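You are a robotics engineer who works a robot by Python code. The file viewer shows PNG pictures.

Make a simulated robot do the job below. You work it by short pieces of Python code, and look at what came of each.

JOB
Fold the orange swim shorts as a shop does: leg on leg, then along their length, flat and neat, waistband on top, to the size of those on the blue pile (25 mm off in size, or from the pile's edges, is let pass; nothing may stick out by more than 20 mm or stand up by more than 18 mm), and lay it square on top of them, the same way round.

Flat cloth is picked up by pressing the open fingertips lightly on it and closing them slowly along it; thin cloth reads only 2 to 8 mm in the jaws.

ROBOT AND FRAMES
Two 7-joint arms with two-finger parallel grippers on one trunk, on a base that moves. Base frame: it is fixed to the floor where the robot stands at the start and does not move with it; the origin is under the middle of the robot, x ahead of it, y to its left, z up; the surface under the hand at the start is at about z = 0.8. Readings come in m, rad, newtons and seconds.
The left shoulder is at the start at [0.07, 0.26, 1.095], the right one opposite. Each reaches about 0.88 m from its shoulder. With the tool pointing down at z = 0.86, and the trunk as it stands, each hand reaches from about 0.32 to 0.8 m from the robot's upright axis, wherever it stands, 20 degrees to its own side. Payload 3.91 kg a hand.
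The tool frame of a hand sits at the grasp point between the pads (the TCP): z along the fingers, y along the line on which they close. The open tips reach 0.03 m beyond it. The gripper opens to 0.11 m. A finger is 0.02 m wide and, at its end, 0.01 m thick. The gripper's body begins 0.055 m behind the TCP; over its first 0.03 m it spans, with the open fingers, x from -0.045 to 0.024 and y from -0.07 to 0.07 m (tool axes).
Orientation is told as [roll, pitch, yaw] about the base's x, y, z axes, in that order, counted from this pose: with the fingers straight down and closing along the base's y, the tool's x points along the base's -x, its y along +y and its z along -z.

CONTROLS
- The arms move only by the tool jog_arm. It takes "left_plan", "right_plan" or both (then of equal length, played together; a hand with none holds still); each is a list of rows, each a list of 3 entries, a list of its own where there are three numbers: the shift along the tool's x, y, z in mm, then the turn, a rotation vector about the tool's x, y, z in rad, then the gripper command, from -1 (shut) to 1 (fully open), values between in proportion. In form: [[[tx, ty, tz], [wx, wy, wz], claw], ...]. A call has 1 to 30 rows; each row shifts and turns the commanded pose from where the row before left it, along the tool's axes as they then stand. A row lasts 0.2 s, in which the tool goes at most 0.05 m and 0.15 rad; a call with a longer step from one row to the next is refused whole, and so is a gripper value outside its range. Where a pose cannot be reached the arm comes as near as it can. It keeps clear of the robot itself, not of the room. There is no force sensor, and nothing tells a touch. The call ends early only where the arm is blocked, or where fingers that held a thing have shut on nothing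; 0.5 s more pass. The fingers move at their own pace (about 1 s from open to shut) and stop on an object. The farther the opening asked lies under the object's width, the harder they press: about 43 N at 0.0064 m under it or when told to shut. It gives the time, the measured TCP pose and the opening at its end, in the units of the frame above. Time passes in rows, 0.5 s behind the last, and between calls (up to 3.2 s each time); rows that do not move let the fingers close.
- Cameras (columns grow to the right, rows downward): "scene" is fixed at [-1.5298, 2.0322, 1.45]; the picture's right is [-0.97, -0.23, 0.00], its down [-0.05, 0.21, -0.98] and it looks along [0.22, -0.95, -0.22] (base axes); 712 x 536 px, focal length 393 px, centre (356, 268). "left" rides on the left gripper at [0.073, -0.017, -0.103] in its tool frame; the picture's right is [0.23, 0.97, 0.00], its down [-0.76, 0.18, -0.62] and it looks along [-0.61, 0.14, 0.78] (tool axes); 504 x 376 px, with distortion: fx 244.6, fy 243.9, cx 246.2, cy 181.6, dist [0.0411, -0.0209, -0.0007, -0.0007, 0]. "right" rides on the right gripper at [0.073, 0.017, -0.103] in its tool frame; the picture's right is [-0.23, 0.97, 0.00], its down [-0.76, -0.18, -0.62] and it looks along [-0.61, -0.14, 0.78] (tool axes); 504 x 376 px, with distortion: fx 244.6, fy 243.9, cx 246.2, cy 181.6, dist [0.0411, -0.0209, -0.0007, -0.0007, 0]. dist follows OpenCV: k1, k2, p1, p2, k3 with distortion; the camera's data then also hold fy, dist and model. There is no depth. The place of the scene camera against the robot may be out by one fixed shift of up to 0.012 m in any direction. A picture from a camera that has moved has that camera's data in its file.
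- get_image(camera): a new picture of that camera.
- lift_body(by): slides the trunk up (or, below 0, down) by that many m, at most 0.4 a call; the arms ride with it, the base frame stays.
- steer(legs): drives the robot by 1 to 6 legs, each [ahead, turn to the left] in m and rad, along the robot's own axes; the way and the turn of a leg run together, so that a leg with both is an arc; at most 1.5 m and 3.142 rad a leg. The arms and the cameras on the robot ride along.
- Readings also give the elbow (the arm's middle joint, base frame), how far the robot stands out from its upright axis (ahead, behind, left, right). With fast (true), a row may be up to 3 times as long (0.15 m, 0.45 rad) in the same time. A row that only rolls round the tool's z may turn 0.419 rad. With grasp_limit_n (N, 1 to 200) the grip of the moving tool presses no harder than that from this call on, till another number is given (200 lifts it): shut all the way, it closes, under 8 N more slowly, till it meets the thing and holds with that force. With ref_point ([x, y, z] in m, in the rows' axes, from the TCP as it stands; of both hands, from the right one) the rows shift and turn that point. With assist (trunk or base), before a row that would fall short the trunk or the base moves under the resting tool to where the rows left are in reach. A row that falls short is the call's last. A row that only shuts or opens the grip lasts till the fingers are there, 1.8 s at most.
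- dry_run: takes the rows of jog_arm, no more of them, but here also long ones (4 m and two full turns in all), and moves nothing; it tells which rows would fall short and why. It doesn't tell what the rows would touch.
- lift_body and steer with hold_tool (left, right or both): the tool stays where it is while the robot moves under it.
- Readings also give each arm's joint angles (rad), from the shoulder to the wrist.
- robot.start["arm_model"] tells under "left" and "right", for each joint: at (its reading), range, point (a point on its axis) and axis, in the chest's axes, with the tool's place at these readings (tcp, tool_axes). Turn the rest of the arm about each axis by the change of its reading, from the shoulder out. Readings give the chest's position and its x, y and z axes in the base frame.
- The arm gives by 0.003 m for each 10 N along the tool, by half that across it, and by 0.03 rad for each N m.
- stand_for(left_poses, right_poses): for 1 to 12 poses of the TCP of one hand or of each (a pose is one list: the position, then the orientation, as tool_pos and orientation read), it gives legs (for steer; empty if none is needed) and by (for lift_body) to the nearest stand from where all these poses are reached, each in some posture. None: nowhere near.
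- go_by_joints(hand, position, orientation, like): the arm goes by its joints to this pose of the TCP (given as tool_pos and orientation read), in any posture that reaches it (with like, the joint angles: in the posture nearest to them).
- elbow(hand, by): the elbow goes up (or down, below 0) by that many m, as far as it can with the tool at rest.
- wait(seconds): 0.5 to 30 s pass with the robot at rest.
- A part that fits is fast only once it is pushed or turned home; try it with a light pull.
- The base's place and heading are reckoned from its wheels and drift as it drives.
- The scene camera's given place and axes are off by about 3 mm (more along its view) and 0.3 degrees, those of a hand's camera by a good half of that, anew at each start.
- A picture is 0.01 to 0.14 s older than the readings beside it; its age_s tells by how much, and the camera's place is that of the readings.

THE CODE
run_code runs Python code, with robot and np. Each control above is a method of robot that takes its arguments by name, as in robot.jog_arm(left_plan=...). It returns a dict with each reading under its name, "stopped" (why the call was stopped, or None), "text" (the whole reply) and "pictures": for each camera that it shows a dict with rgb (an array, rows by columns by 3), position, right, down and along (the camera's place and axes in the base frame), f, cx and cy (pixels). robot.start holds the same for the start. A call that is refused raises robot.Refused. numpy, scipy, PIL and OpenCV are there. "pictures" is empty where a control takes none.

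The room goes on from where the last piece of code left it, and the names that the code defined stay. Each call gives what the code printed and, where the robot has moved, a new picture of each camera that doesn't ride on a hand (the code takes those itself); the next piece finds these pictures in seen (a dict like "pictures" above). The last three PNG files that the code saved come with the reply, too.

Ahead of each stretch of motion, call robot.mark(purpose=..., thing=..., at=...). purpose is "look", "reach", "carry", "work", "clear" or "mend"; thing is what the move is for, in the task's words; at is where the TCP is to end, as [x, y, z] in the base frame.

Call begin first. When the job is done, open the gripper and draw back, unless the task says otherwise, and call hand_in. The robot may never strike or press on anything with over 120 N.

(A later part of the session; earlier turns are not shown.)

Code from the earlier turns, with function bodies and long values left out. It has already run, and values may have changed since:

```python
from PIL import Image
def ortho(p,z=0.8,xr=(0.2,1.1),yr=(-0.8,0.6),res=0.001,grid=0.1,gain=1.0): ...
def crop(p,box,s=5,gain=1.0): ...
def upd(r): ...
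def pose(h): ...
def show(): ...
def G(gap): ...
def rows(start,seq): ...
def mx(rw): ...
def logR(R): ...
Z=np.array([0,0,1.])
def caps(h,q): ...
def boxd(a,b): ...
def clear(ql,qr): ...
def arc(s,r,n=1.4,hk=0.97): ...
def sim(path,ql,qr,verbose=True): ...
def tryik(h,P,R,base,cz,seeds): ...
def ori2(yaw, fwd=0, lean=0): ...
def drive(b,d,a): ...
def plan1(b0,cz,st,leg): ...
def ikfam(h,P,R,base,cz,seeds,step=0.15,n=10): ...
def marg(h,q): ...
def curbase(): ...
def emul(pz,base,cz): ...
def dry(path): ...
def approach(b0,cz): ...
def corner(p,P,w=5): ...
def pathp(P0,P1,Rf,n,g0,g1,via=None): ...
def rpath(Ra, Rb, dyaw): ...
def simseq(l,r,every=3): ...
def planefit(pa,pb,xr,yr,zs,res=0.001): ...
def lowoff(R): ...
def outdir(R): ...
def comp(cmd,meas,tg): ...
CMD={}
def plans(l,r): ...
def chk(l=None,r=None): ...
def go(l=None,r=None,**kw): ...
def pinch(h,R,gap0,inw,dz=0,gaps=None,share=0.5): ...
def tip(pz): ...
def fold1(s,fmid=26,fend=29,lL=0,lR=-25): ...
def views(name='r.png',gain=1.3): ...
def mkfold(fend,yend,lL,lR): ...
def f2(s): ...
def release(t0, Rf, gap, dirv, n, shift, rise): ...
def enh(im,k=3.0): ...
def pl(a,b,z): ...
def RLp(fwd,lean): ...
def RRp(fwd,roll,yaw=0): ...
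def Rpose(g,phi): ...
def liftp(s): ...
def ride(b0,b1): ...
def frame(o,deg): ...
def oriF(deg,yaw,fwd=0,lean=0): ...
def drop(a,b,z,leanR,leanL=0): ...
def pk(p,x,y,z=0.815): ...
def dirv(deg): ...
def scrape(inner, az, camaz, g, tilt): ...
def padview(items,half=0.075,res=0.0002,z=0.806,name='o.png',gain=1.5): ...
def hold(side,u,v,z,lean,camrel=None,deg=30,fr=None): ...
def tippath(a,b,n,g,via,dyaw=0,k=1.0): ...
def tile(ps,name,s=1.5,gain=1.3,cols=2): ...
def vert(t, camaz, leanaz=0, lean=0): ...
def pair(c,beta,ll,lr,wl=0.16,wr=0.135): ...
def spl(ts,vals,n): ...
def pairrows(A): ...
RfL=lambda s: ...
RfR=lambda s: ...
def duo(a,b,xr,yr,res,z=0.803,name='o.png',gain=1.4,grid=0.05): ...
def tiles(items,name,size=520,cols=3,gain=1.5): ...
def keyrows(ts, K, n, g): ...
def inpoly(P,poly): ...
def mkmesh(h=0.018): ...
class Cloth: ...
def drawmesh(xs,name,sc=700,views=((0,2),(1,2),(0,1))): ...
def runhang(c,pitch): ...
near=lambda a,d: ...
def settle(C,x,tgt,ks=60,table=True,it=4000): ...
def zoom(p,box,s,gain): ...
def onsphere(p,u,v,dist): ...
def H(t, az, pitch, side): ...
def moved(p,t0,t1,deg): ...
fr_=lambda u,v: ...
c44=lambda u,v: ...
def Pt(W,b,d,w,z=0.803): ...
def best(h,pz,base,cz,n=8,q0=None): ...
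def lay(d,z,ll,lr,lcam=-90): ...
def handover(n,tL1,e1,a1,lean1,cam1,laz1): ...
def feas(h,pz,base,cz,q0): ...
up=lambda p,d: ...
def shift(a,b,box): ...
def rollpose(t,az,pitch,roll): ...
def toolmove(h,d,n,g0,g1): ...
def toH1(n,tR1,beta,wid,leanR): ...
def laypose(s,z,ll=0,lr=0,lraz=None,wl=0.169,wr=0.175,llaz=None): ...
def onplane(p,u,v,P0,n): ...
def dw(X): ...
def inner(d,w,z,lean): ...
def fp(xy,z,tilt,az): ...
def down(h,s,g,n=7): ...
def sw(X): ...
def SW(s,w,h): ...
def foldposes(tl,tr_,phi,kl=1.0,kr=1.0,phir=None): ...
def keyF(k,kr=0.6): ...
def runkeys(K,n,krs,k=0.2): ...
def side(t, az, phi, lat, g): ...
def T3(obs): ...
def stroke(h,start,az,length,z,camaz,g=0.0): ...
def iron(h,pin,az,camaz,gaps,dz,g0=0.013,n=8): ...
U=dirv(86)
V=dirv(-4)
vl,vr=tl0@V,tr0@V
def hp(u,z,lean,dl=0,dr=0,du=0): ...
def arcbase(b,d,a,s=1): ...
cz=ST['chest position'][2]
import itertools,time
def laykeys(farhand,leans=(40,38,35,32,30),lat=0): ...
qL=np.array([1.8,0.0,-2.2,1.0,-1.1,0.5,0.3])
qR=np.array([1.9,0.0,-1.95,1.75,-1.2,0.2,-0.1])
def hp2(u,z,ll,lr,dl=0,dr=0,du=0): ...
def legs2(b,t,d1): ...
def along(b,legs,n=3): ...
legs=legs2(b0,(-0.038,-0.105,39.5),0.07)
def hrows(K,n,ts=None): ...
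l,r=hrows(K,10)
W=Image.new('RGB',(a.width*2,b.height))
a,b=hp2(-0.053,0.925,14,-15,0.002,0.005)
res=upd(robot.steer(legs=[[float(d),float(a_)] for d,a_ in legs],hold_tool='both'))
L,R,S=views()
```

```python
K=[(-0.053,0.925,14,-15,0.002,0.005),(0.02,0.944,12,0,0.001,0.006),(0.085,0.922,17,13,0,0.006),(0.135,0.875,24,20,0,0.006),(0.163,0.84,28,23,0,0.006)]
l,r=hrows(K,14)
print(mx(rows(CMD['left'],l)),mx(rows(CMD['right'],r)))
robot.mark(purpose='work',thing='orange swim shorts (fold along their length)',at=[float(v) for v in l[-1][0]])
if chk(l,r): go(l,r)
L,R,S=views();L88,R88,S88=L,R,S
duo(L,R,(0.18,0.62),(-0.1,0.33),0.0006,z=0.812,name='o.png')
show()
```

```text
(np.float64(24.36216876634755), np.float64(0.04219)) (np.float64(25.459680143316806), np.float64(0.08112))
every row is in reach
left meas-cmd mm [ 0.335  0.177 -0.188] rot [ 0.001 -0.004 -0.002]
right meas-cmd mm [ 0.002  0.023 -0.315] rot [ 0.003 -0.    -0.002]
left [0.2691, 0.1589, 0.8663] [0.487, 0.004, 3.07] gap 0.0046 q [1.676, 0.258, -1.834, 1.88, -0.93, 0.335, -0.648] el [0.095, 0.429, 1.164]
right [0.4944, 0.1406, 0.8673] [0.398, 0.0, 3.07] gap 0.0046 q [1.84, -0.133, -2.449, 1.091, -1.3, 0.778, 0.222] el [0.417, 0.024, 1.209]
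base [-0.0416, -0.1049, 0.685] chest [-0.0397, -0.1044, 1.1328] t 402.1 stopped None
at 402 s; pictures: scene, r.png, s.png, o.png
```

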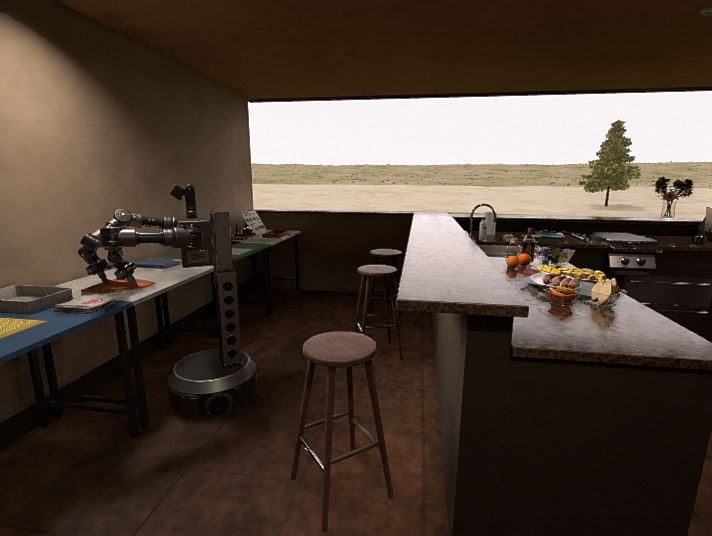

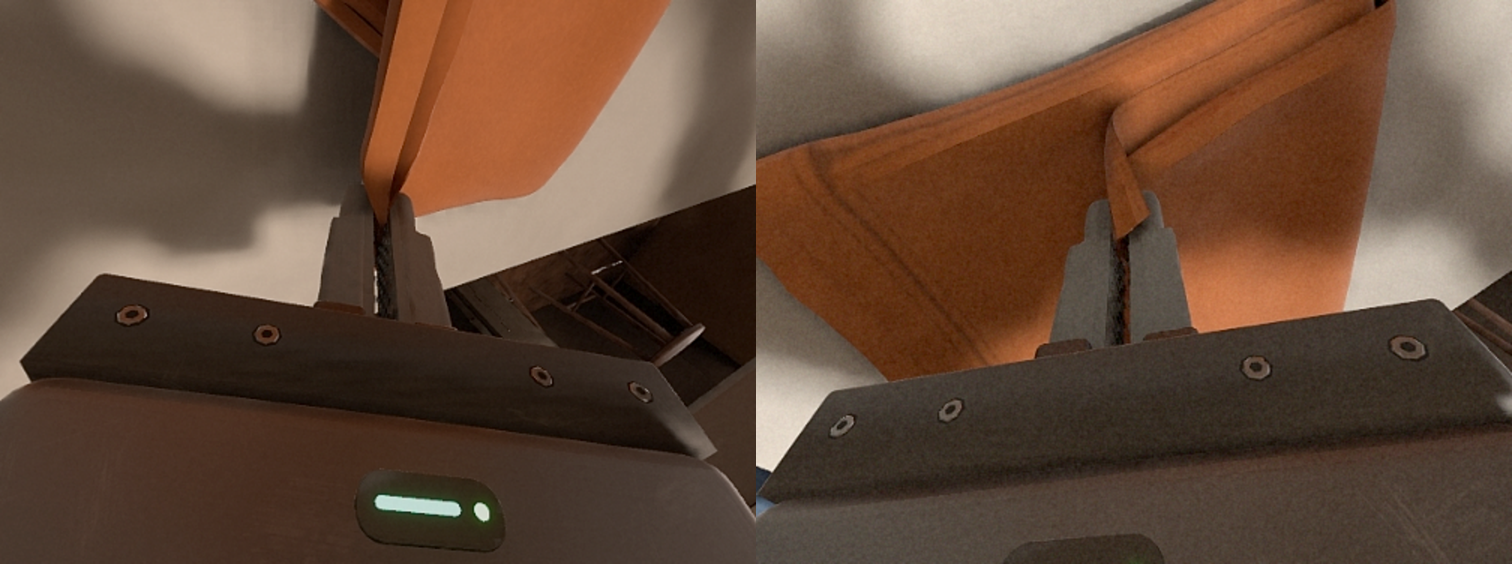

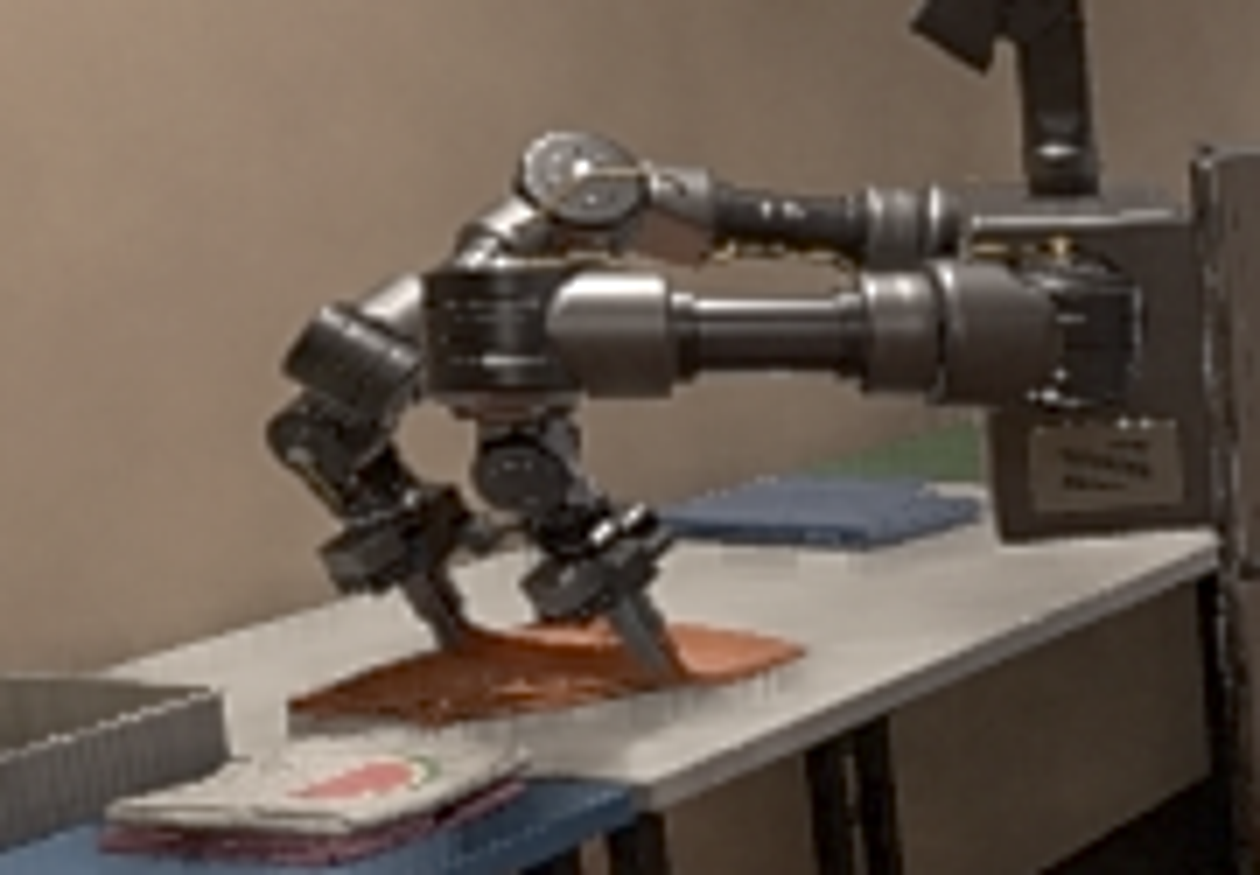

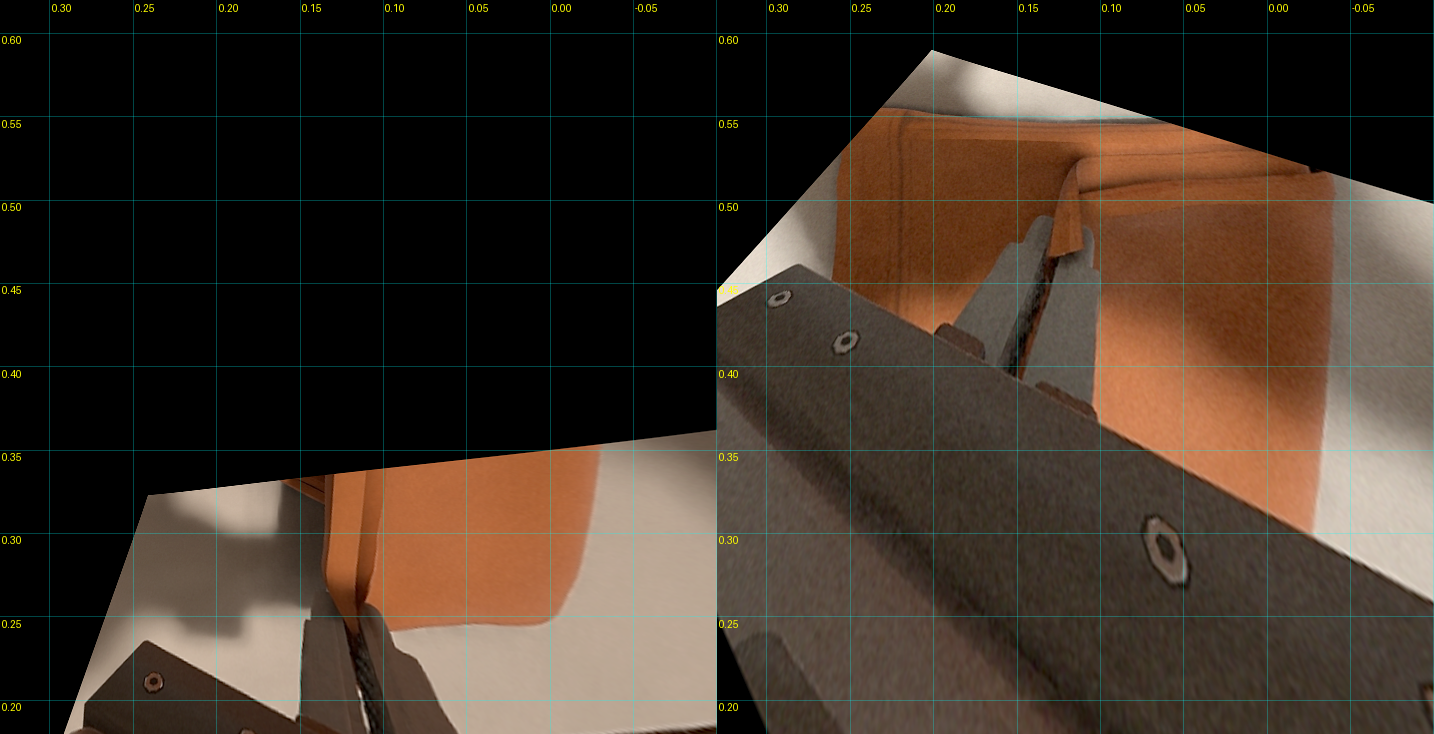

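```python
def lowpad(t,camaz,leanaz,lean,g):
    # t: tip of the lower pad's face (the one on the wrist's side)
    P,R=vert(t,camaz,leanaz,lean);o=R[:,1]*np.sign(R[:,1]@dirv(leanaz))
    return P+o*max(g,0.0045)/2,R,(G(g) if g>0.006 else -1)
def rel(v,keys):
    return [lowpad(U*u+V*v+Z*z,-4,-94,le,g) for u,z,le,g in keys]
kl=[(0.170,0.831,29,0),(0.174,0.823,30,0),(0.176,0.817,30,0),(0.176,0.817,30,0.016),(0.176,0.817,30,0.03),(0.177,0.817,30,0.03),(0.19,0.817,27,0.03),(0.21,0.817,22,0.03),(0.23,0.817,17,0.03),(0.25,0.818,12,0.03),(0.262,0.83,9,0.03),(0.266,0.855,7,0.03),(0.262,0.885,5,0.035),(0.255,0.905,4,0.04)]
kr=[(0.170,0.834,23,0),(0.174,0.829,23,0),(0.176,0.826,23,0),(0.176,0.826,23,0.016),(0.176,0.826,23,0.03),(0.177,0.826,23,0.03),(0.19,0.826,20,0.03),(0.21,0.826,16,0.03),(0.23,0.826,11,0.03),(0.25,0.827,6,0.03),(0.26,0.838,4,0.03),(0.262,0.86,3,0.03),(0.258,0.888,3,0.035),(0.25,0.905,3,0.04)]
l=rel(vl,kl);r=rel(vr+0.006,kr)
print(mx(rows(CMD['left'],l)),mx(rows(CMD['right'],r)))
ok=chk(l,r)
simseq(l,r,2)
```

```text
(np.float64(30.757245796722437), np.float64(0.08727)) (np.float64(28.87100801842568), np.float64(0.08727))
every row is in reach
 0 L 0.000 0.00 [ 1.61  0.28 -1.78  1.84 -0.99  0.33 -0.7 ] R 0.000 0.00 [ 1.81 -0.16 -2.45  1.01 -1.35  0.78  0.16] arm 0.091 chest 0.224
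 2 L 0.000 0.00 [ 1.57  0.29 -1.77  1.81 -1.01  0.33 -0.76] R 0.000 0.00 [ 1.78 -0.18 -2.48  0.95 -1.34  0.8   0.14] arm 0.092 chest 0.230
 4 L 0.000 0.00 [ 1.58  0.28 -1.76  1.83 -1.01  0.32 -0.72] R 0.000 0.00 [ 1.8  -0.13 -2.42  1.05 -1.35  0.75  0.18] arm 0.093 chest 0.222
 6 L 0.000 0.00 [ 1.61  0.27 -1.78  1.83 -1.02  0.3  -0.72] R 0.000 0.00 [ 1.8  -0.12 -2.38  1.04 -1.33  0.71  0.19] arm 0.093 chest 0.227
 8 L 0.000 0.00 [ 1.69  0.25 -1.86  1.84 -1.07  0.25 -0.71] R 0.000 0.00 [ 1.78 -0.06 -2.24  1.03 -1.28  0.57  0.23] arm 0.092 chest 0.241
10 L 0.000 0.00 [ 1.78  0.22 -1.92  1.85 -1.11  0.22 -0.69] R 0.000 0.00 [ 1.78 -0.02 -2.14  1.04 -1.24  0.48  0.25] arm 0.092 chest 0.250
12 L 0.000 0.00 [ 1.93  0.18 -1.92  1.9  -1.11  0.3  -0.6 ] R 0.000 0.00 [ 1.89  0.01 -2.14  1.13 -1.24  0.54  0.29] arm 0.090 chest 0.240
13 L 0.000 0.00 [ 1.99  0.16 -1.92  1.92 -1.11  0.33 -0.55] R 0.000 0.00 [ 1.94  0.04 -2.14  1.2  -1.23  0.56  0.32] arm 0.090 chest 0.230
at 402 s; pictures: scene
```

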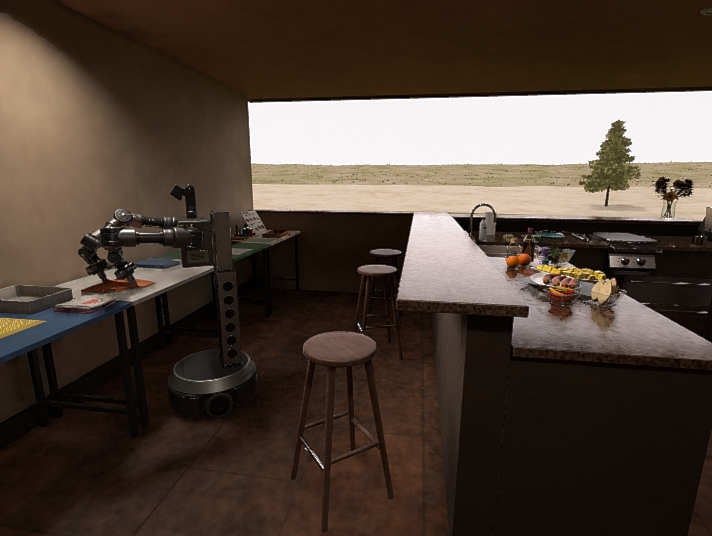

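```python
robot.mark(purpose='work',thing='orange swim shorts (fold along their length)',at=[float(v) for v in l[4][0]])
go(l[:5],r[:5])
L,R,S=views();L89,R89,S89=L,R,S
show()
```

```text
left meas-cmd mm [-0.03   0.554 -0.381] rot [-0.004 -0.002 -0.002]
right meas-cmd mm [0.158 0.129 0.624] rot [ 0.003 -0.    -0.004]
left [0.2688, 0.1602, 0.8501] [0.527, 0.002, 3.07] gap 0.0305 q [1.648, 0.269, -1.866, 1.854, -0.887, 0.346, -0.684] el [0.092, 0.433, 1.151]
right [0.4945, 0.1399, 0.8601] [0.398, 0.0, 3.068] gap 0.0297 q [1.829, -0.129, -2.447, 1.089, -1.297, 0.768, 0.227] el [0.419, 0.024, 1.204]
base [-0.0416, -0.1049, 0.685] chest [-0.0398, -0.1041, 1.1316] t 403.5 stopped None
at 404 s; pictures: scene, r.png, s.png
```

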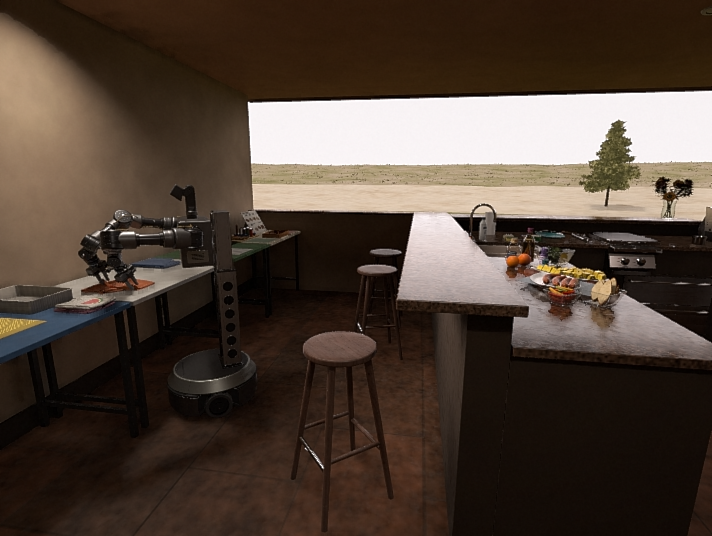

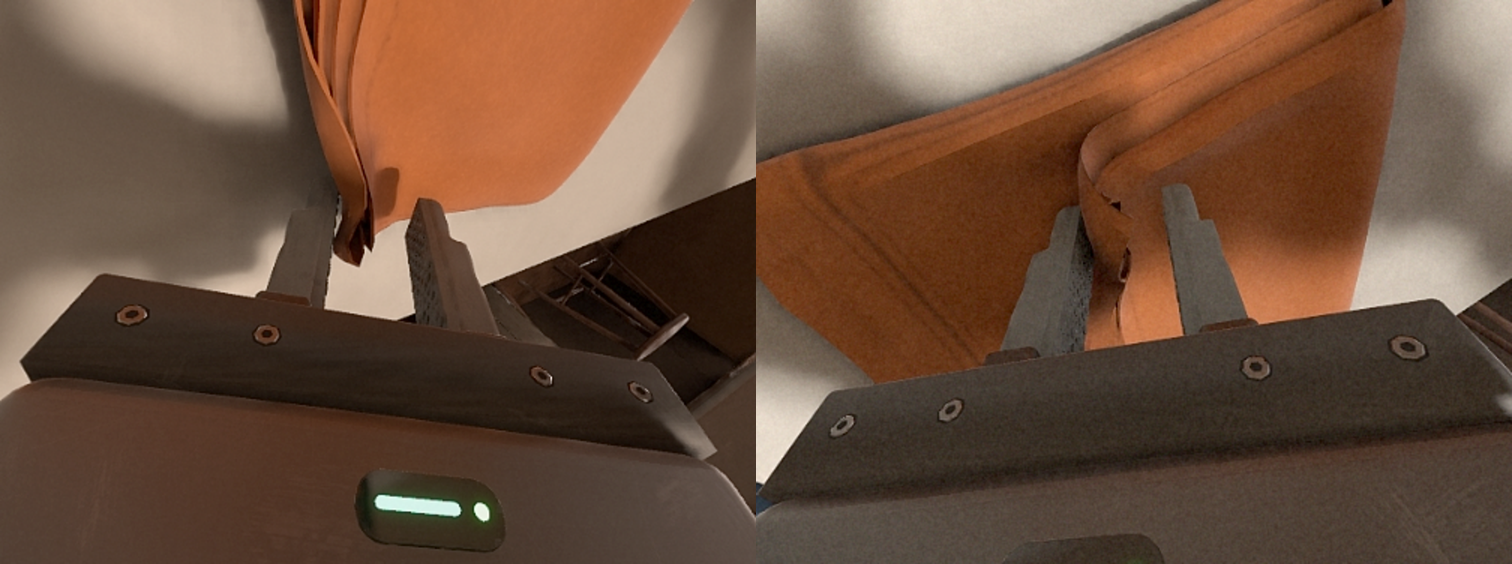

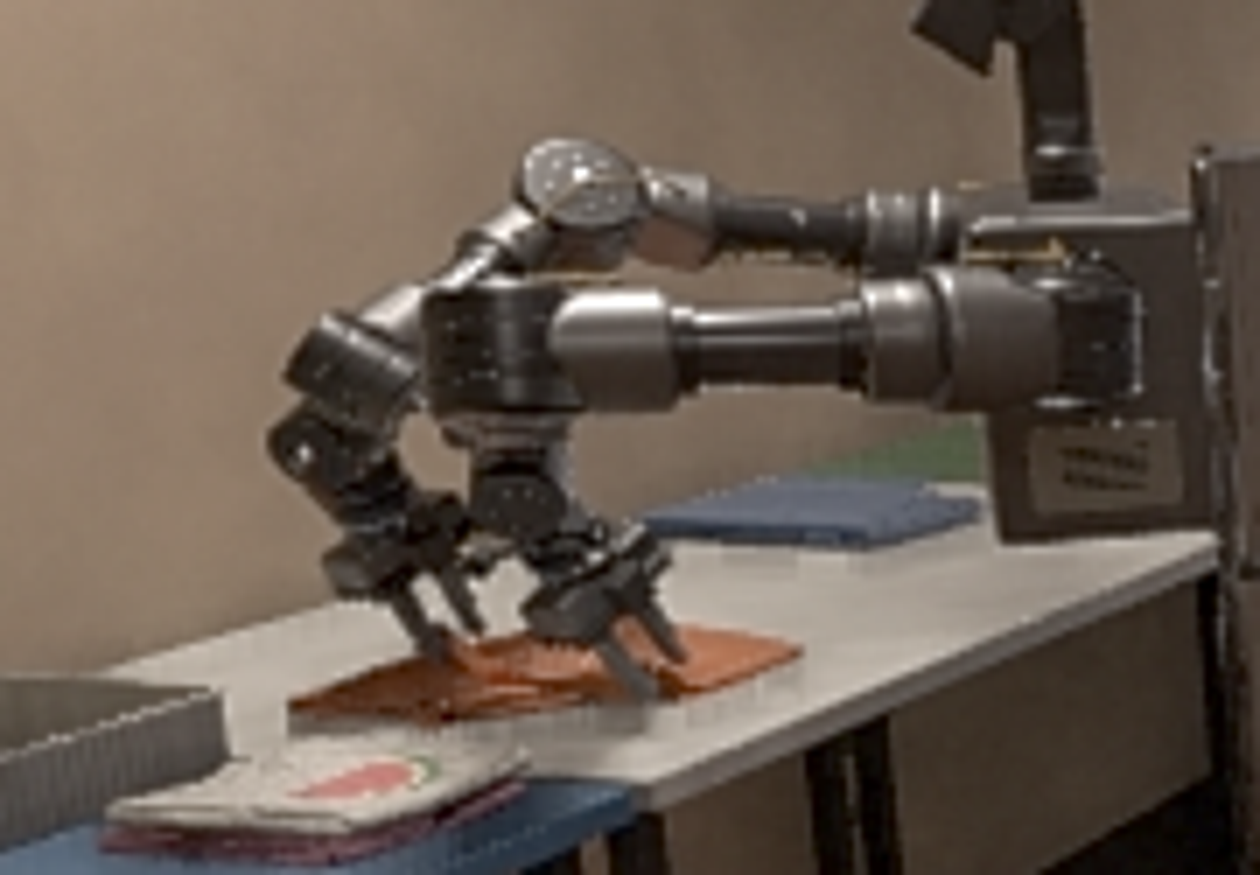

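```python
def uppad(t,camaz,leanaz,lean,g):
    P,R=vert(t,camaz,leanaz,lean);o=R[:,1]*np.sign(R[:,1]@dirv(leanaz))
    return P-o*g/2,R,G(g)
kl=[(0.154,0.826,25,0.03),(0.162,0.819,19,0.03),(0.176,0.815,14,0.03),(0.194,0.814,11,0.03),(0.212,0.814,9,0.03),(0.228,0.815,8,0.03),(0.238,0.828,7,0.03),(0.240,0.855,6,0.03),(0.236,0.885,5,0.035),(0.228,0.91,4,0.04)]
kr=[(0.153,0.834,19,0.03),(0.162,0.829,14,0.03),(0.176,0.826,10,0.03),(0.194,0.825,7,0.03),(0.212,0.824,5,0.03),(0.228,0.825,4,0.03),(0.236,0.837,3,0.03),(0.238,0.86,3,0.03),(0.234,0.888,3,0.035),(0.226,0.91,3,0.04)]
l=[uppad(U*u+V*vl+Z*z,-4,-94,le,g) for u,z,le,g in kl];r=[uppad(U*u+V*(vr+0.006)+Z*z,-4,-94,le,g) for u,z,le,g in kr]
print(mx(rows(CMD['left'],l)),mx(rows(CMD['right'],r)))
robot.mark(purpose='clear',thing='orange swim shorts',at=[float(v) for v in l[-1][0]])
if chk(l,r): go(l,r)
L,R,S=views();L90,R90,S90=L,R,S
duo(L,R,(0.18,0.62),(-0.1,0.33),0.0006,z=0.815,name='o.png')
show()
```

```text
(np.float64(30.159229499441793), np.float64(0.10472)) (np.float64(27.90940887944422), np.float64(0.08727))
every row is in reach
left meas-cmd mm [ 0.045 -0.105  0.068] rot [-0.002  0.002  0.   ]
right meas-cmd mm [ 0.522 -0.02   0.688] rot [ 0.    -0.002 -0.004]
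left [0.2739, 0.2314, 0.9386] [0.072, -0.002, 3.072] gap 0.0405 q [1.974, 0.185, -1.894, 1.908, -1.148, 0.337, -0.595] el [0.095, 0.395, 1.272]
right [0.5, 0.2132, 0.9396] [0.052, 0.002, 3.068] gap 0.0397 q [1.939, -0.016, -2.182, 1.119, -1.225, 0.607, 0.297] el [0.437, -0.01, 1.253]
base [-0.0416, -0.1049, 0.685] chest [-0.0397, -0.104, 1.1331] t 406.6 stopped None
at 407 s; pictures: scene, r.png, s.png, o.png
```

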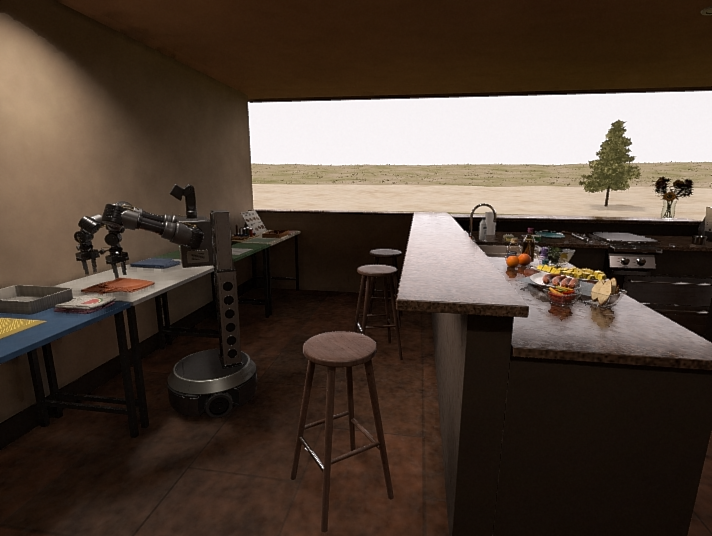

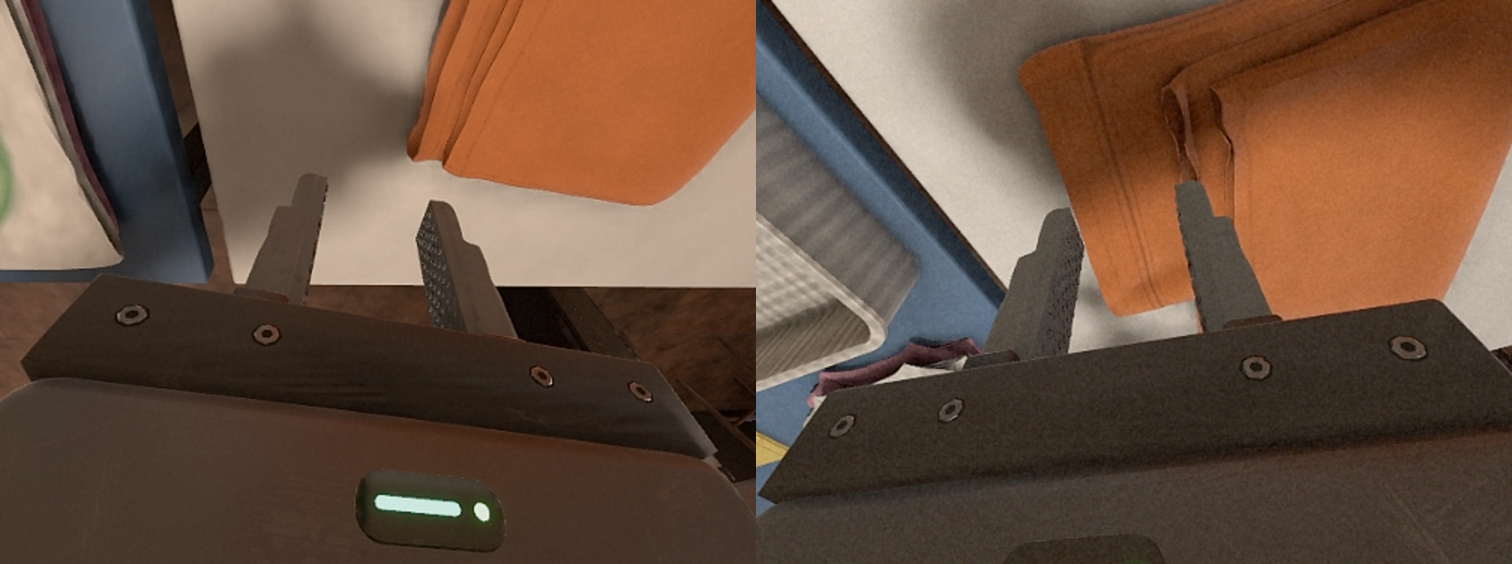

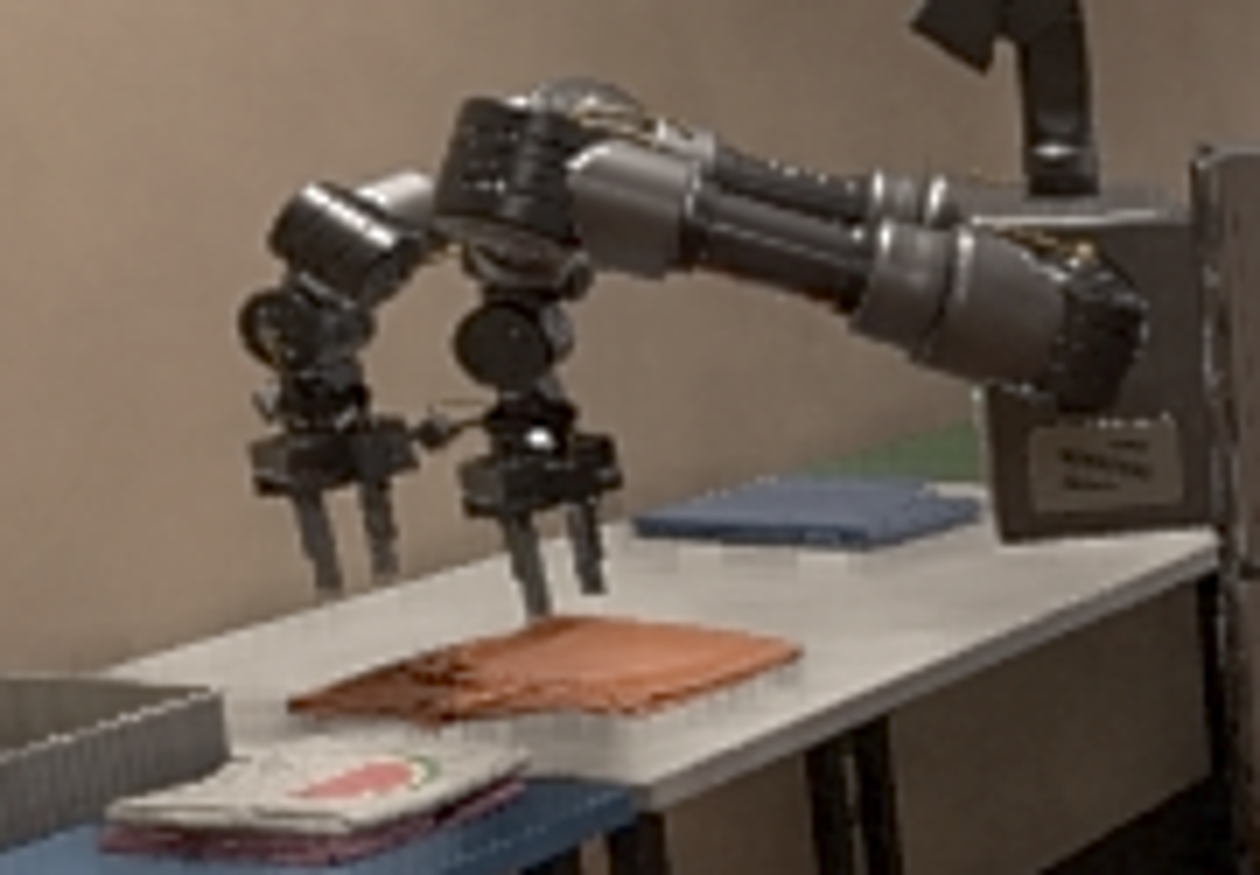

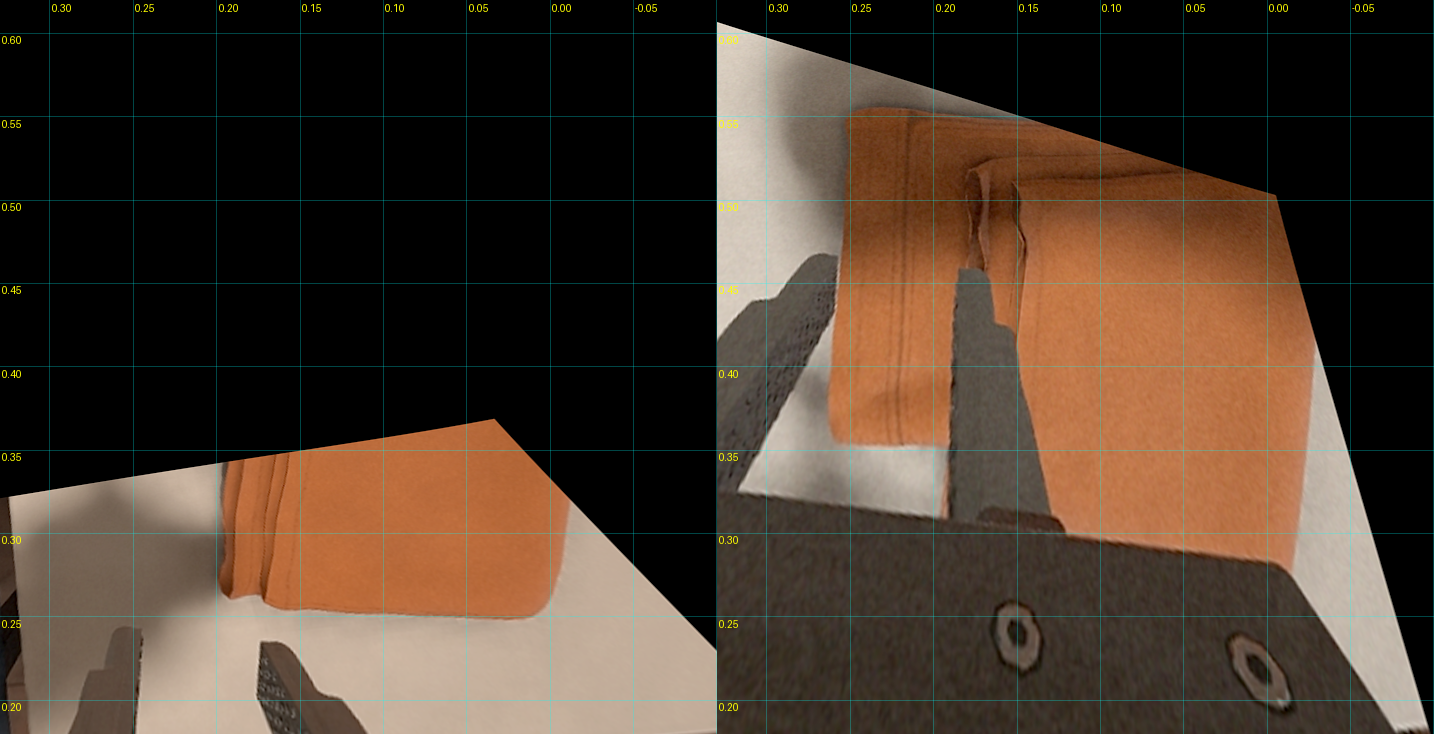

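```python
g0=0.07
def gripposes(tilt=7):
    sl=scrape((0.502,0.022,0.807),-94,-4,g0,tilt);sr=scrape((0.295,0.040,0.807),-94,-4,g0,tilt);return sl,sr
sl,sr=gripposes()
bx,by,bh=curbase()
ks=[(sl,sr),(vert((0.502,0.02,0.803),-4,-94,-7),vert((0.295,0.038,0.803),-4,-94,-7)),(vert((0.505,0.05,0.9),-4,-94,-15),vert((0.298,0.068,0.9),-4,-94,-15)),(vert((0.507,0.08,1.0),-4,-94,-20),vert((0.30,0.098,1.0),-4,-94,-20))]
for d,a in itertools.product((-0.06,-0.03,0,0.03,0.06),(-39,-34,-29)):
    x,y,h=arcbase((bx,by,bh),d,np.radians(a));ql,qr=qL,qR;el=[];er=[];mm=[];q2=[]
    for p,q in ks:
        ql,e1,m1=feas('left',p,(x,y,np.degrees(h)),cz,ql);qr,e2,m2=feas('right',q,(x,y,np.degrees(h)),cz,qr);el.append(e1);er.append(e2);mm.append(clear(ql,qr)[0]);q2.append(qr[1])
    print(d,a,np.round([x,y,np.degrees(h)],3),np.round(el,3),np.round(er,3),np.round(mm,3),np.round(q2,2))
```

```text
-0.06 -39 [-0.097 -0.125  0.248] [0. 0. 0. 0.] [0. 0. 0. 0.] [0.051 0.052 0.041 0.017] [-0.28 -0.36 -0.31 -0.29]
-0.06 -34 [-0.096 -0.127  5.248] [0. 0. 0. 0.] [0. 0. 0. 0.] [ 0.03   0.032  0.02  -0.005] [-0.2  -0.27 -0.22 -0.21]
-0.06 -29 [-0.096 -0.13  10.248] [0. 0. 0. 0.] [0. 0. 0. 0.] [ 0.003  0.007 -0.005 -0.034] [-0.12 -0.19 -0.14 -0.13]
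-0.03 -39 [-0.069 -0.115  0.248] [0. 0. 0. 0.] [0. 0. 0. 0.] [0.065 0.067 0.055 0.035] [-0.27 -0.35 -0.29 -0.27]
-0.03 -34 [-0.069 -0.116  5.248] [0. 0. 0. 0.] [0. 0. 0. 0.] [0.048 0.051 0.038 0.017] [-0.2  -0.27 -0.21 -0.19]
-0.03 -29 [-0.069 -0.117 10.248] [0. 0. 0. 0.] [0. 0. 0. 0.] [ 0.028  0.031  0.018 -0.005] [-0.12 -0.19 -0.14 -0.11]
0 -39 [-0.042 -0.105  0.248] [0. 0. 0. 0.] [0. 0. 0. 0.] [0.069 0.07  0.065 0.048] [-0.28 -0.35 -0.29 -0.26]
0 -34 [-0.042 -0.105  5.248] [0. 0. 0. 0.] [0. 0. 0. 0.] [0.054 0.061 0.051 0.033] [-0.21 -0.27 -0.22 -0.18]
0 -29 [-0.042 -0.105 10.248] [0. 0. 0. 0.] [0. 0. 0. 0.] [0.037 0.044 0.034 0.015] [-0.14 -0.2  -0.14 -0.11]
0.03 -39 [-0.014 -0.095  0.248] [0. 0. 0. 0.] [0. 0. 0. 0.] [0.06  0.069 0.064 0.058] [-0.29 -0.36 -0.3  -0.25]
0.03 -34 [-0.014 -0.094  5.248] [0. 0. 0. 0.] [0. 0. 0. 0.] [0.046 0.056 0.051 0.044] [-0.23 -0.29 -0.23 -0.18]
0.03 -29 [-0.015 -0.092 10.248] [0. 0. 0. 0.] [0. 0. 0. 0.] [0.03  0.04  0.036 0.029] [-0.16 -0.22 -0.16 -0.11]
0.06 -39 [ 0.014 -0.085  0.248] [0. 0. 0. 0.] [0. 0. 0. 0.] [0.047 0.057 0.055 0.061] [-0.32 -0.38 -0.31 -0.26]
0.06 -34 [ 0.013 -0.083  5.248] [0. 0. 0. 0.] [0. 0. 0. 0.] [0.032 0.042 0.042 0.049] [-0.26 -0.31 -0.25 -0.19]
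0.06 -29 [ 0.012 -0.08  10.248] [0. 0. 0. 0.] [0. 0. 0. 0.] [0.016 0.027 0.029 0.035] [-0.2  -0.25 -0.18 -0.12]
at 407 s; pictures: none, as the robot has not moved
```

```python
robot.mark(purpose='reach',thing='folded edge of the orange swim shorts',at=[float(v) for v in sl[0]])
res=upd(robot.steer(legs=[[0.0,float(np.radians(-36.5))]]))
for h in CMD: CMD[h]=pose(h)
show()
L,R,S=views();L91,R91,S91=L,R,S
duo(L,R,(0.18,0.68),(-0.25,0.33),0.0008,z=0.815,name='o.png')
hl=up(sl,0.075);hr=up(sr,0.075)
l=tippath(CMD['left'],hl,14,G(g0),(tip(CMD['left'])+tip(hl))/2+np.array([0,0.04,0.01]),dyaw=np.radians(36))
r=tippath(CMD['right'],hr,14,G(g0),np.array([0.30,-0.2,0.915]),dyaw=np.radians(36))
print(mx(rows(CMD['left'],l)),mx(rows(CMD['right'],r)));chk(l,r);simseq(l,r,2)
```

```text
left [0.4115, -0.0207, 0.9383] [0.072, -0.002, 2.436] gap 0.0405 q [1.972, 0.185, -1.894, 1.909, -1.148, 0.335, -0.595] el [0.365, 0.218, 1.272]
right [0.5829, -0.1694, 0.9392] [0.052, 0.002, 2.435] gap 0.0397 q [1.937, -0.016, -2.18, 1.119, -1.225, 0.606, 0.297] el [0.401, -0.311, 1.252]
base [-0.0429, -0.1014, 0.049] chest [-0.0396, -0.1049, 1.1331] t 409.1 stopped None
(np.float64(9.647823796069245), np.float64(0.0552540107141554)) (np.float64(41.422296918447195), np.float64(0.054899385242459686))
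every row is in reach
 0 L 0.000 0.00 [ 1.99  0.17 -1.93  1.89 -1.12  0.35 -0.58] R 0.000 0.00 [ 1.95  0.03 -2.14  1.21 -1.23  0.56  0.32] arm 0.083 chest 0.235
 2 L 0.000 0.00 [ 1.99  0.18 -1.95  1.87 -1.13  0.33 -0.53] R 0.000 0.00 [ 2.    0.16 -2.03  1.64 -1.18  0.4   0.53] arm 0.048 chest 0.239
 4 L 0.000 0.00 [ 1.99  0.17 -1.98  1.83 -1.14  0.33 -0.47] R 0.000 0.00 [ 2.02  0.2  -1.96  1.95 -1.14  0.3   0.7 ] arm 0.019 chest 0.231
 6 L 0.000 0.00 [ 1.99  0.14 -2.    1.77 -1.16  0.33 -0.41] R 0.000 0.00 [ 2.02  0.16 -1.9   2.12 -1.1   0.22  0.82] arm 0.011 chest 0.191
 8 L 0.000 0.00 [ 1.98  0.1  -2.03  1.69 -1.17  0.33 -0.34] R 0.000 0.00 [ 2.01  0.06 -1.85  2.19 -1.08  0.16  0.89] arm 0.049 chest 0.155
10 L 0.000 0.00 [ 1.96  0.04 -2.06  1.6  -1.19  0.35 -0.28] R 0.000 0.00 [ 1.98 -0.07 -1.81  2.14 -1.06  0.13  0.87] arm 0.059 chest 0.135
12 L 0.000 0.00 [ 1.94 -0.01 -2.08  1.5  -1.21  0.38 -0.24] R 0.000 0.00 [ 1.95 -0.18 -1.8   2.02 -1.06  0.12  0.79] arm 0.068 chest 0.130
13 L 0.000 0.00 [ 1.94 -0.03 -2.09  1.47 -1.21  0.39 -0.23] R 0.000 0.00 [ 1.94 -0.21 -1.79  1.99 -1.06  0.13  0.76] arm 0.064 chest 0.130
at 409 s; pictures: scene, r.png, s.png, o.png
```

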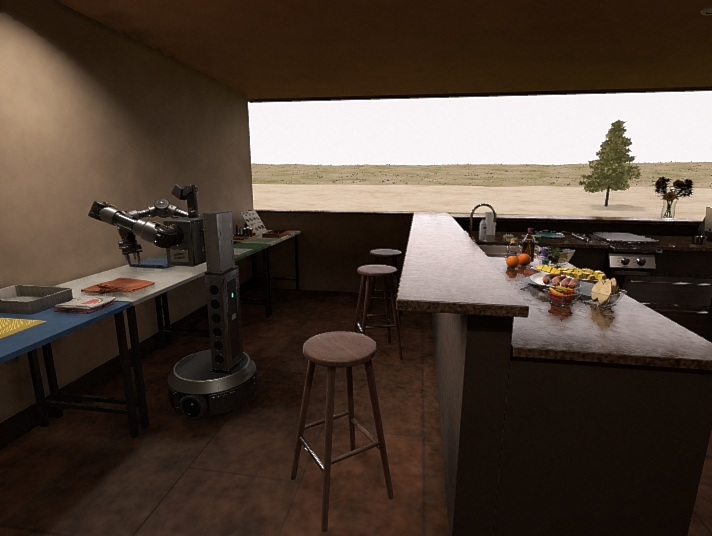

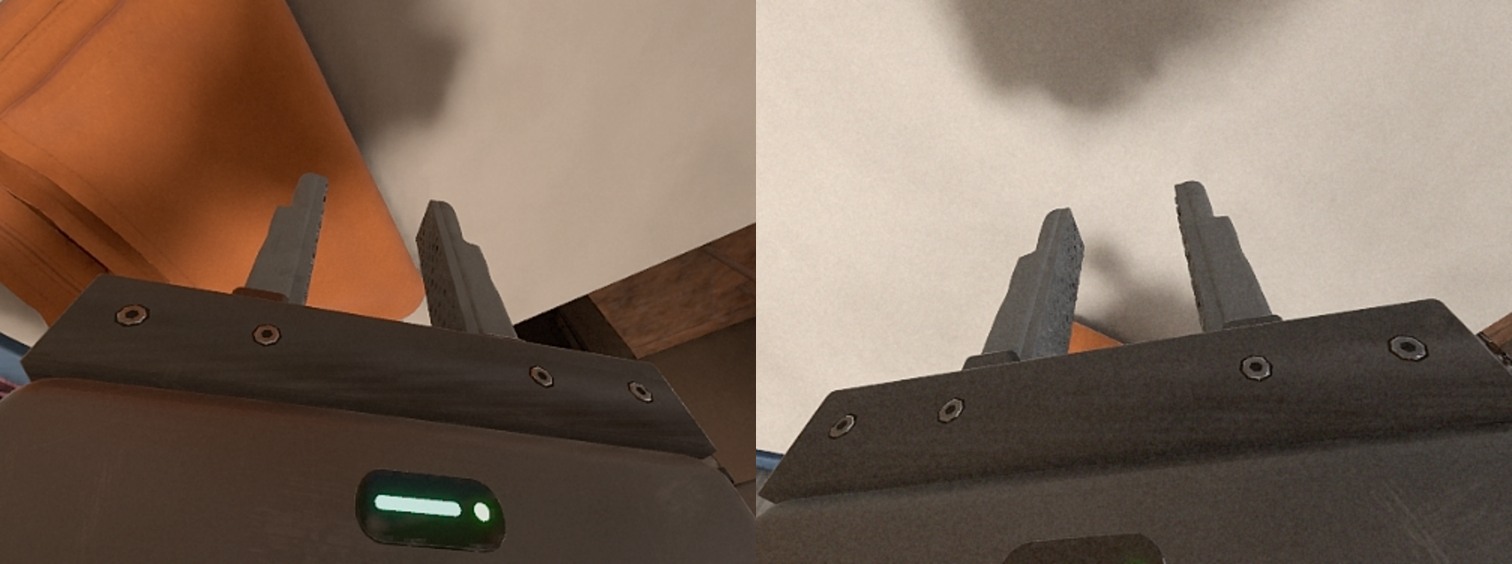

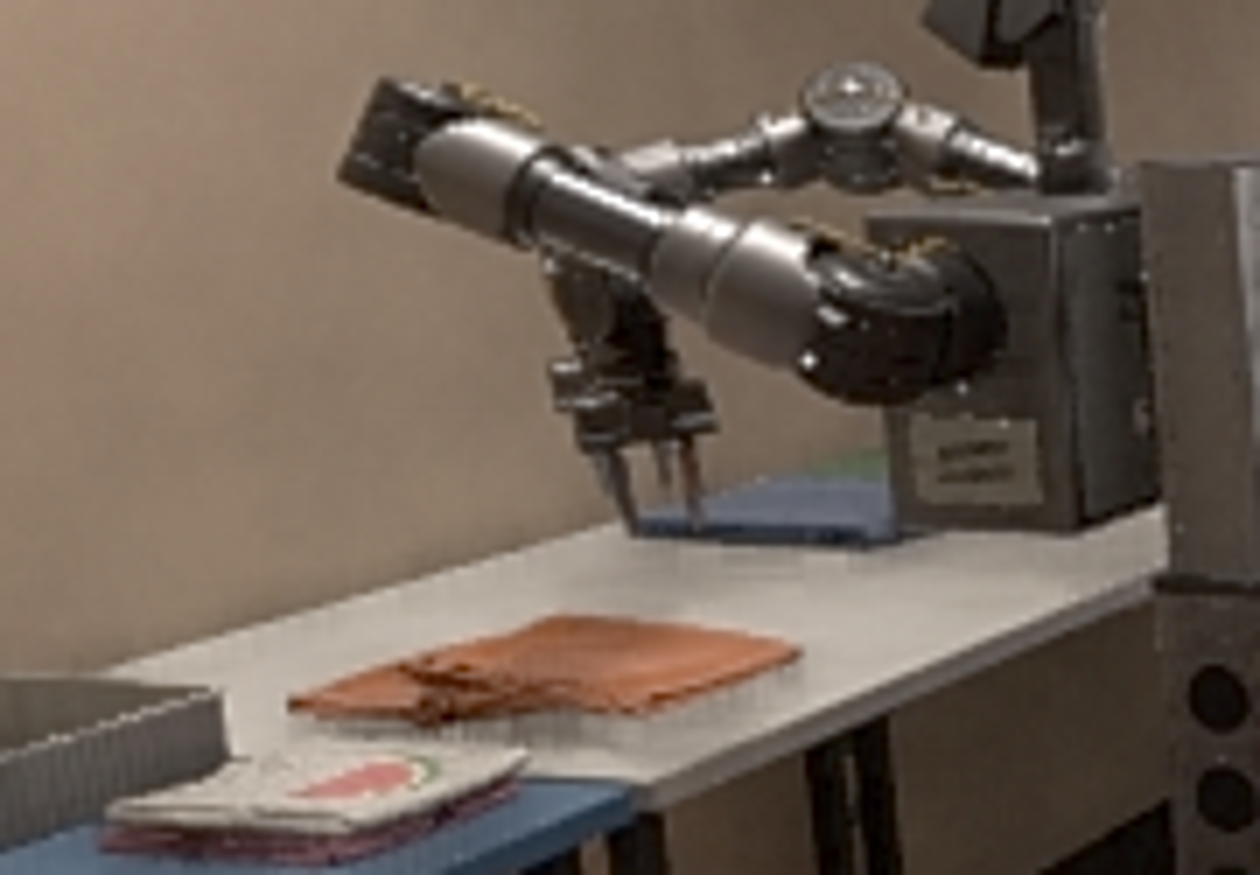

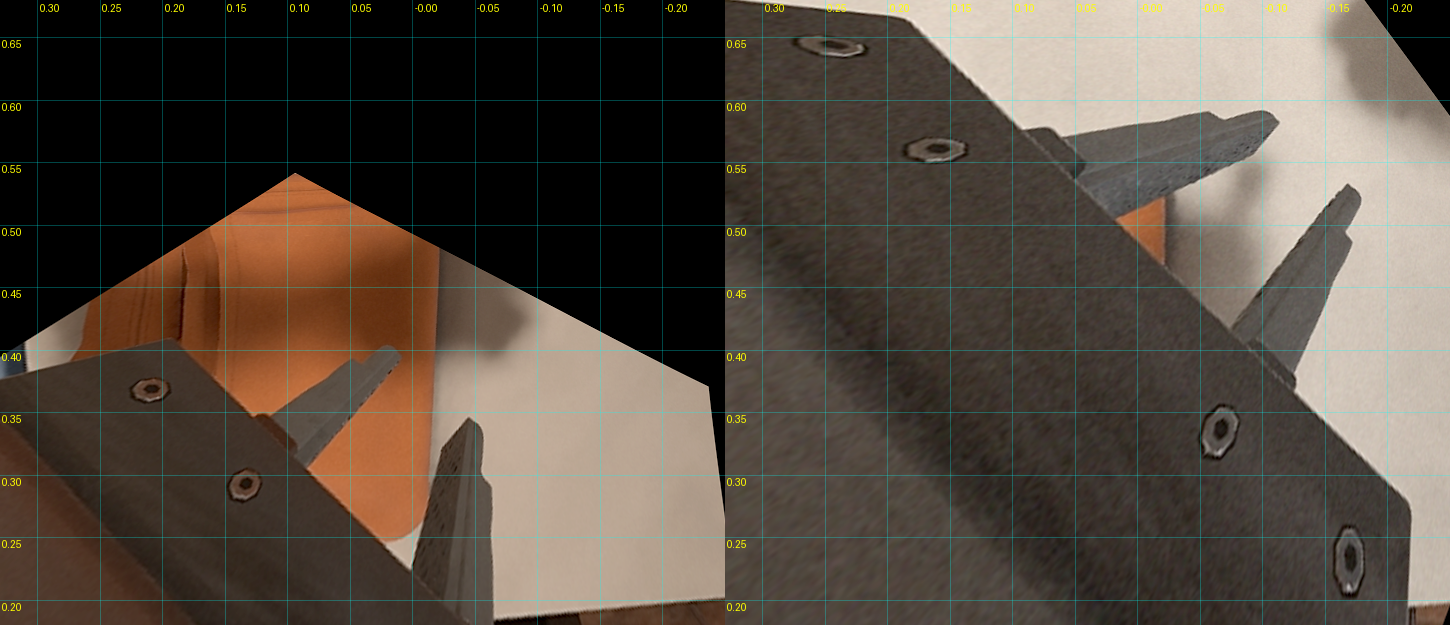

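```python
sl=scrape((0.500,0.024,0.807),-92,-2,g0,7);sr=scrape((0.295,0.032,0.807),-92,-2,g0,7)
hl=up(sl,0.08);hr=up(sr,0.08)
l=tippath(CMD['left'],hl,14,G(g0),np.array([0.47,0.09,0.91]),dyaw=np.radians(38))
r=tippath(CMD['right'],hr,14,G(g0),np.array([0.28,-0.22,0.915]),dyaw=np.radians(38))
print(mx(rows(CMD['left'],l)),mx(rows(CMD['right'],r)));ok=chk(l,r);w=simseq(l,r,2)
robot.mark(purpose='reach',thing='folded edge of the orange swim shorts',at=[float(v) for v in sl[0]])
if ok: go(l,r)
L,R,S=views();L92,R92,S92=L,R,S
duo(L,R,(0.18,0.62),(-0.1,0.33),0.0006,z=0.815,name='o.png')
show()
```

```text
(np.float64(16.520529470934036), np.float64(0.058035369387986147)) (np.float64(43.98387592061436), np.float64(0.05770463586229446))
every row is in reach
 0 L 0.000 0.00 [ 1.99  0.18 -1.93  1.89 -1.12  0.35 -0.59] R 0.000 0.00 [ 1.95  0.03 -2.14  1.22 -1.23  0.55  0.33] arm 0.085 chest 0.236
 2 L 0.000 0.00 [ 2.    0.22 -1.96  1.88 -1.13  0.34 -0.56] R 0.000 0.00 [ 2.    0.18 -2.03  1.67 -1.17  0.39  0.54] arm 0.071 chest 0.242
 4 L 0.000 0.00 [ 2.    0.24 -1.99  1.84 -1.15  0.33 -0.52] R 0.000 0.00 [ 2.02  0.23 -1.96  2.   -1.14  0.29  0.71] arm 0.055 chest 0.227
 6 L 0.000 0.00 [ 2.    0.22 -2.02  1.78 -1.17  0.33 -0.45] R 0.000 0.00 [ 2.03  0.19 -1.89  2.18 -1.1   0.21  0.83] arm 0.059 chest 0.181
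 8 L 0.000 0.00 [ 1.99  0.17 -2.04  1.71 -1.18  0.33 -0.38] R 0.000 0.00 [ 2.02  0.08 -1.84  2.24 -1.07  0.16  0.89] arm 0.079 chest 0.147
10 L 0.000 0.00 [ 1.97  0.09 -2.06  1.61 -1.19  0.36 -0.29] R 0.000 0.00 [ 1.99 -0.05 -1.81  2.19 -1.06  0.13  0.86] arm 0.078 chest 0.131
12 L 0.000 0.00 [ 1.95 -0.   -2.08  1.5  -1.21  0.39 -0.21] R 0.000 0.00 [ 1.96 -0.16 -1.79  2.05 -1.06  0.13  0.76] arm 0.070 chest 0.130
13 L 0.000 0.00 [ 1.95 -0.02 -2.09  1.48 -1.21  0.4  -0.2 ] R 0.000 0.00 [ 1.95 -0.18 -1.79  2.01 -1.06  0.14  0.73] arm 0.067 chest 0.132
left meas-cmd mm [-0.06   0.772 -0.311] rot [0.004 0.003 0.   ]
right meas-cmd mm [ 0.24   0.572 -0.311] rot [-0.002  0.005 -0.004]
left [0.4986, -0.0136, 0.9122] [-0.126, -0.003, 3.107] gap 0.0694 q [1.937, -0.009, -2.061, 1.491, -1.241, 0.384, -0.206] el [0.376, 0.147, 1.255]
right [0.2939, -0.0058, 0.9122] [-0.12, -0.005, 3.103] gap 0.0697 q [1.934, -0.19, -1.773, 2.004, -1.08, 0.136, 0.733] el [0.382, -0.242, 1.257]
base [-0.0429, -0.1014, 0.051] chest [-0.0394, -0.1044, 1.1333] t 412.4 stopped None
at 412 s; pictures: scene, r.png, s.png, o.png
```

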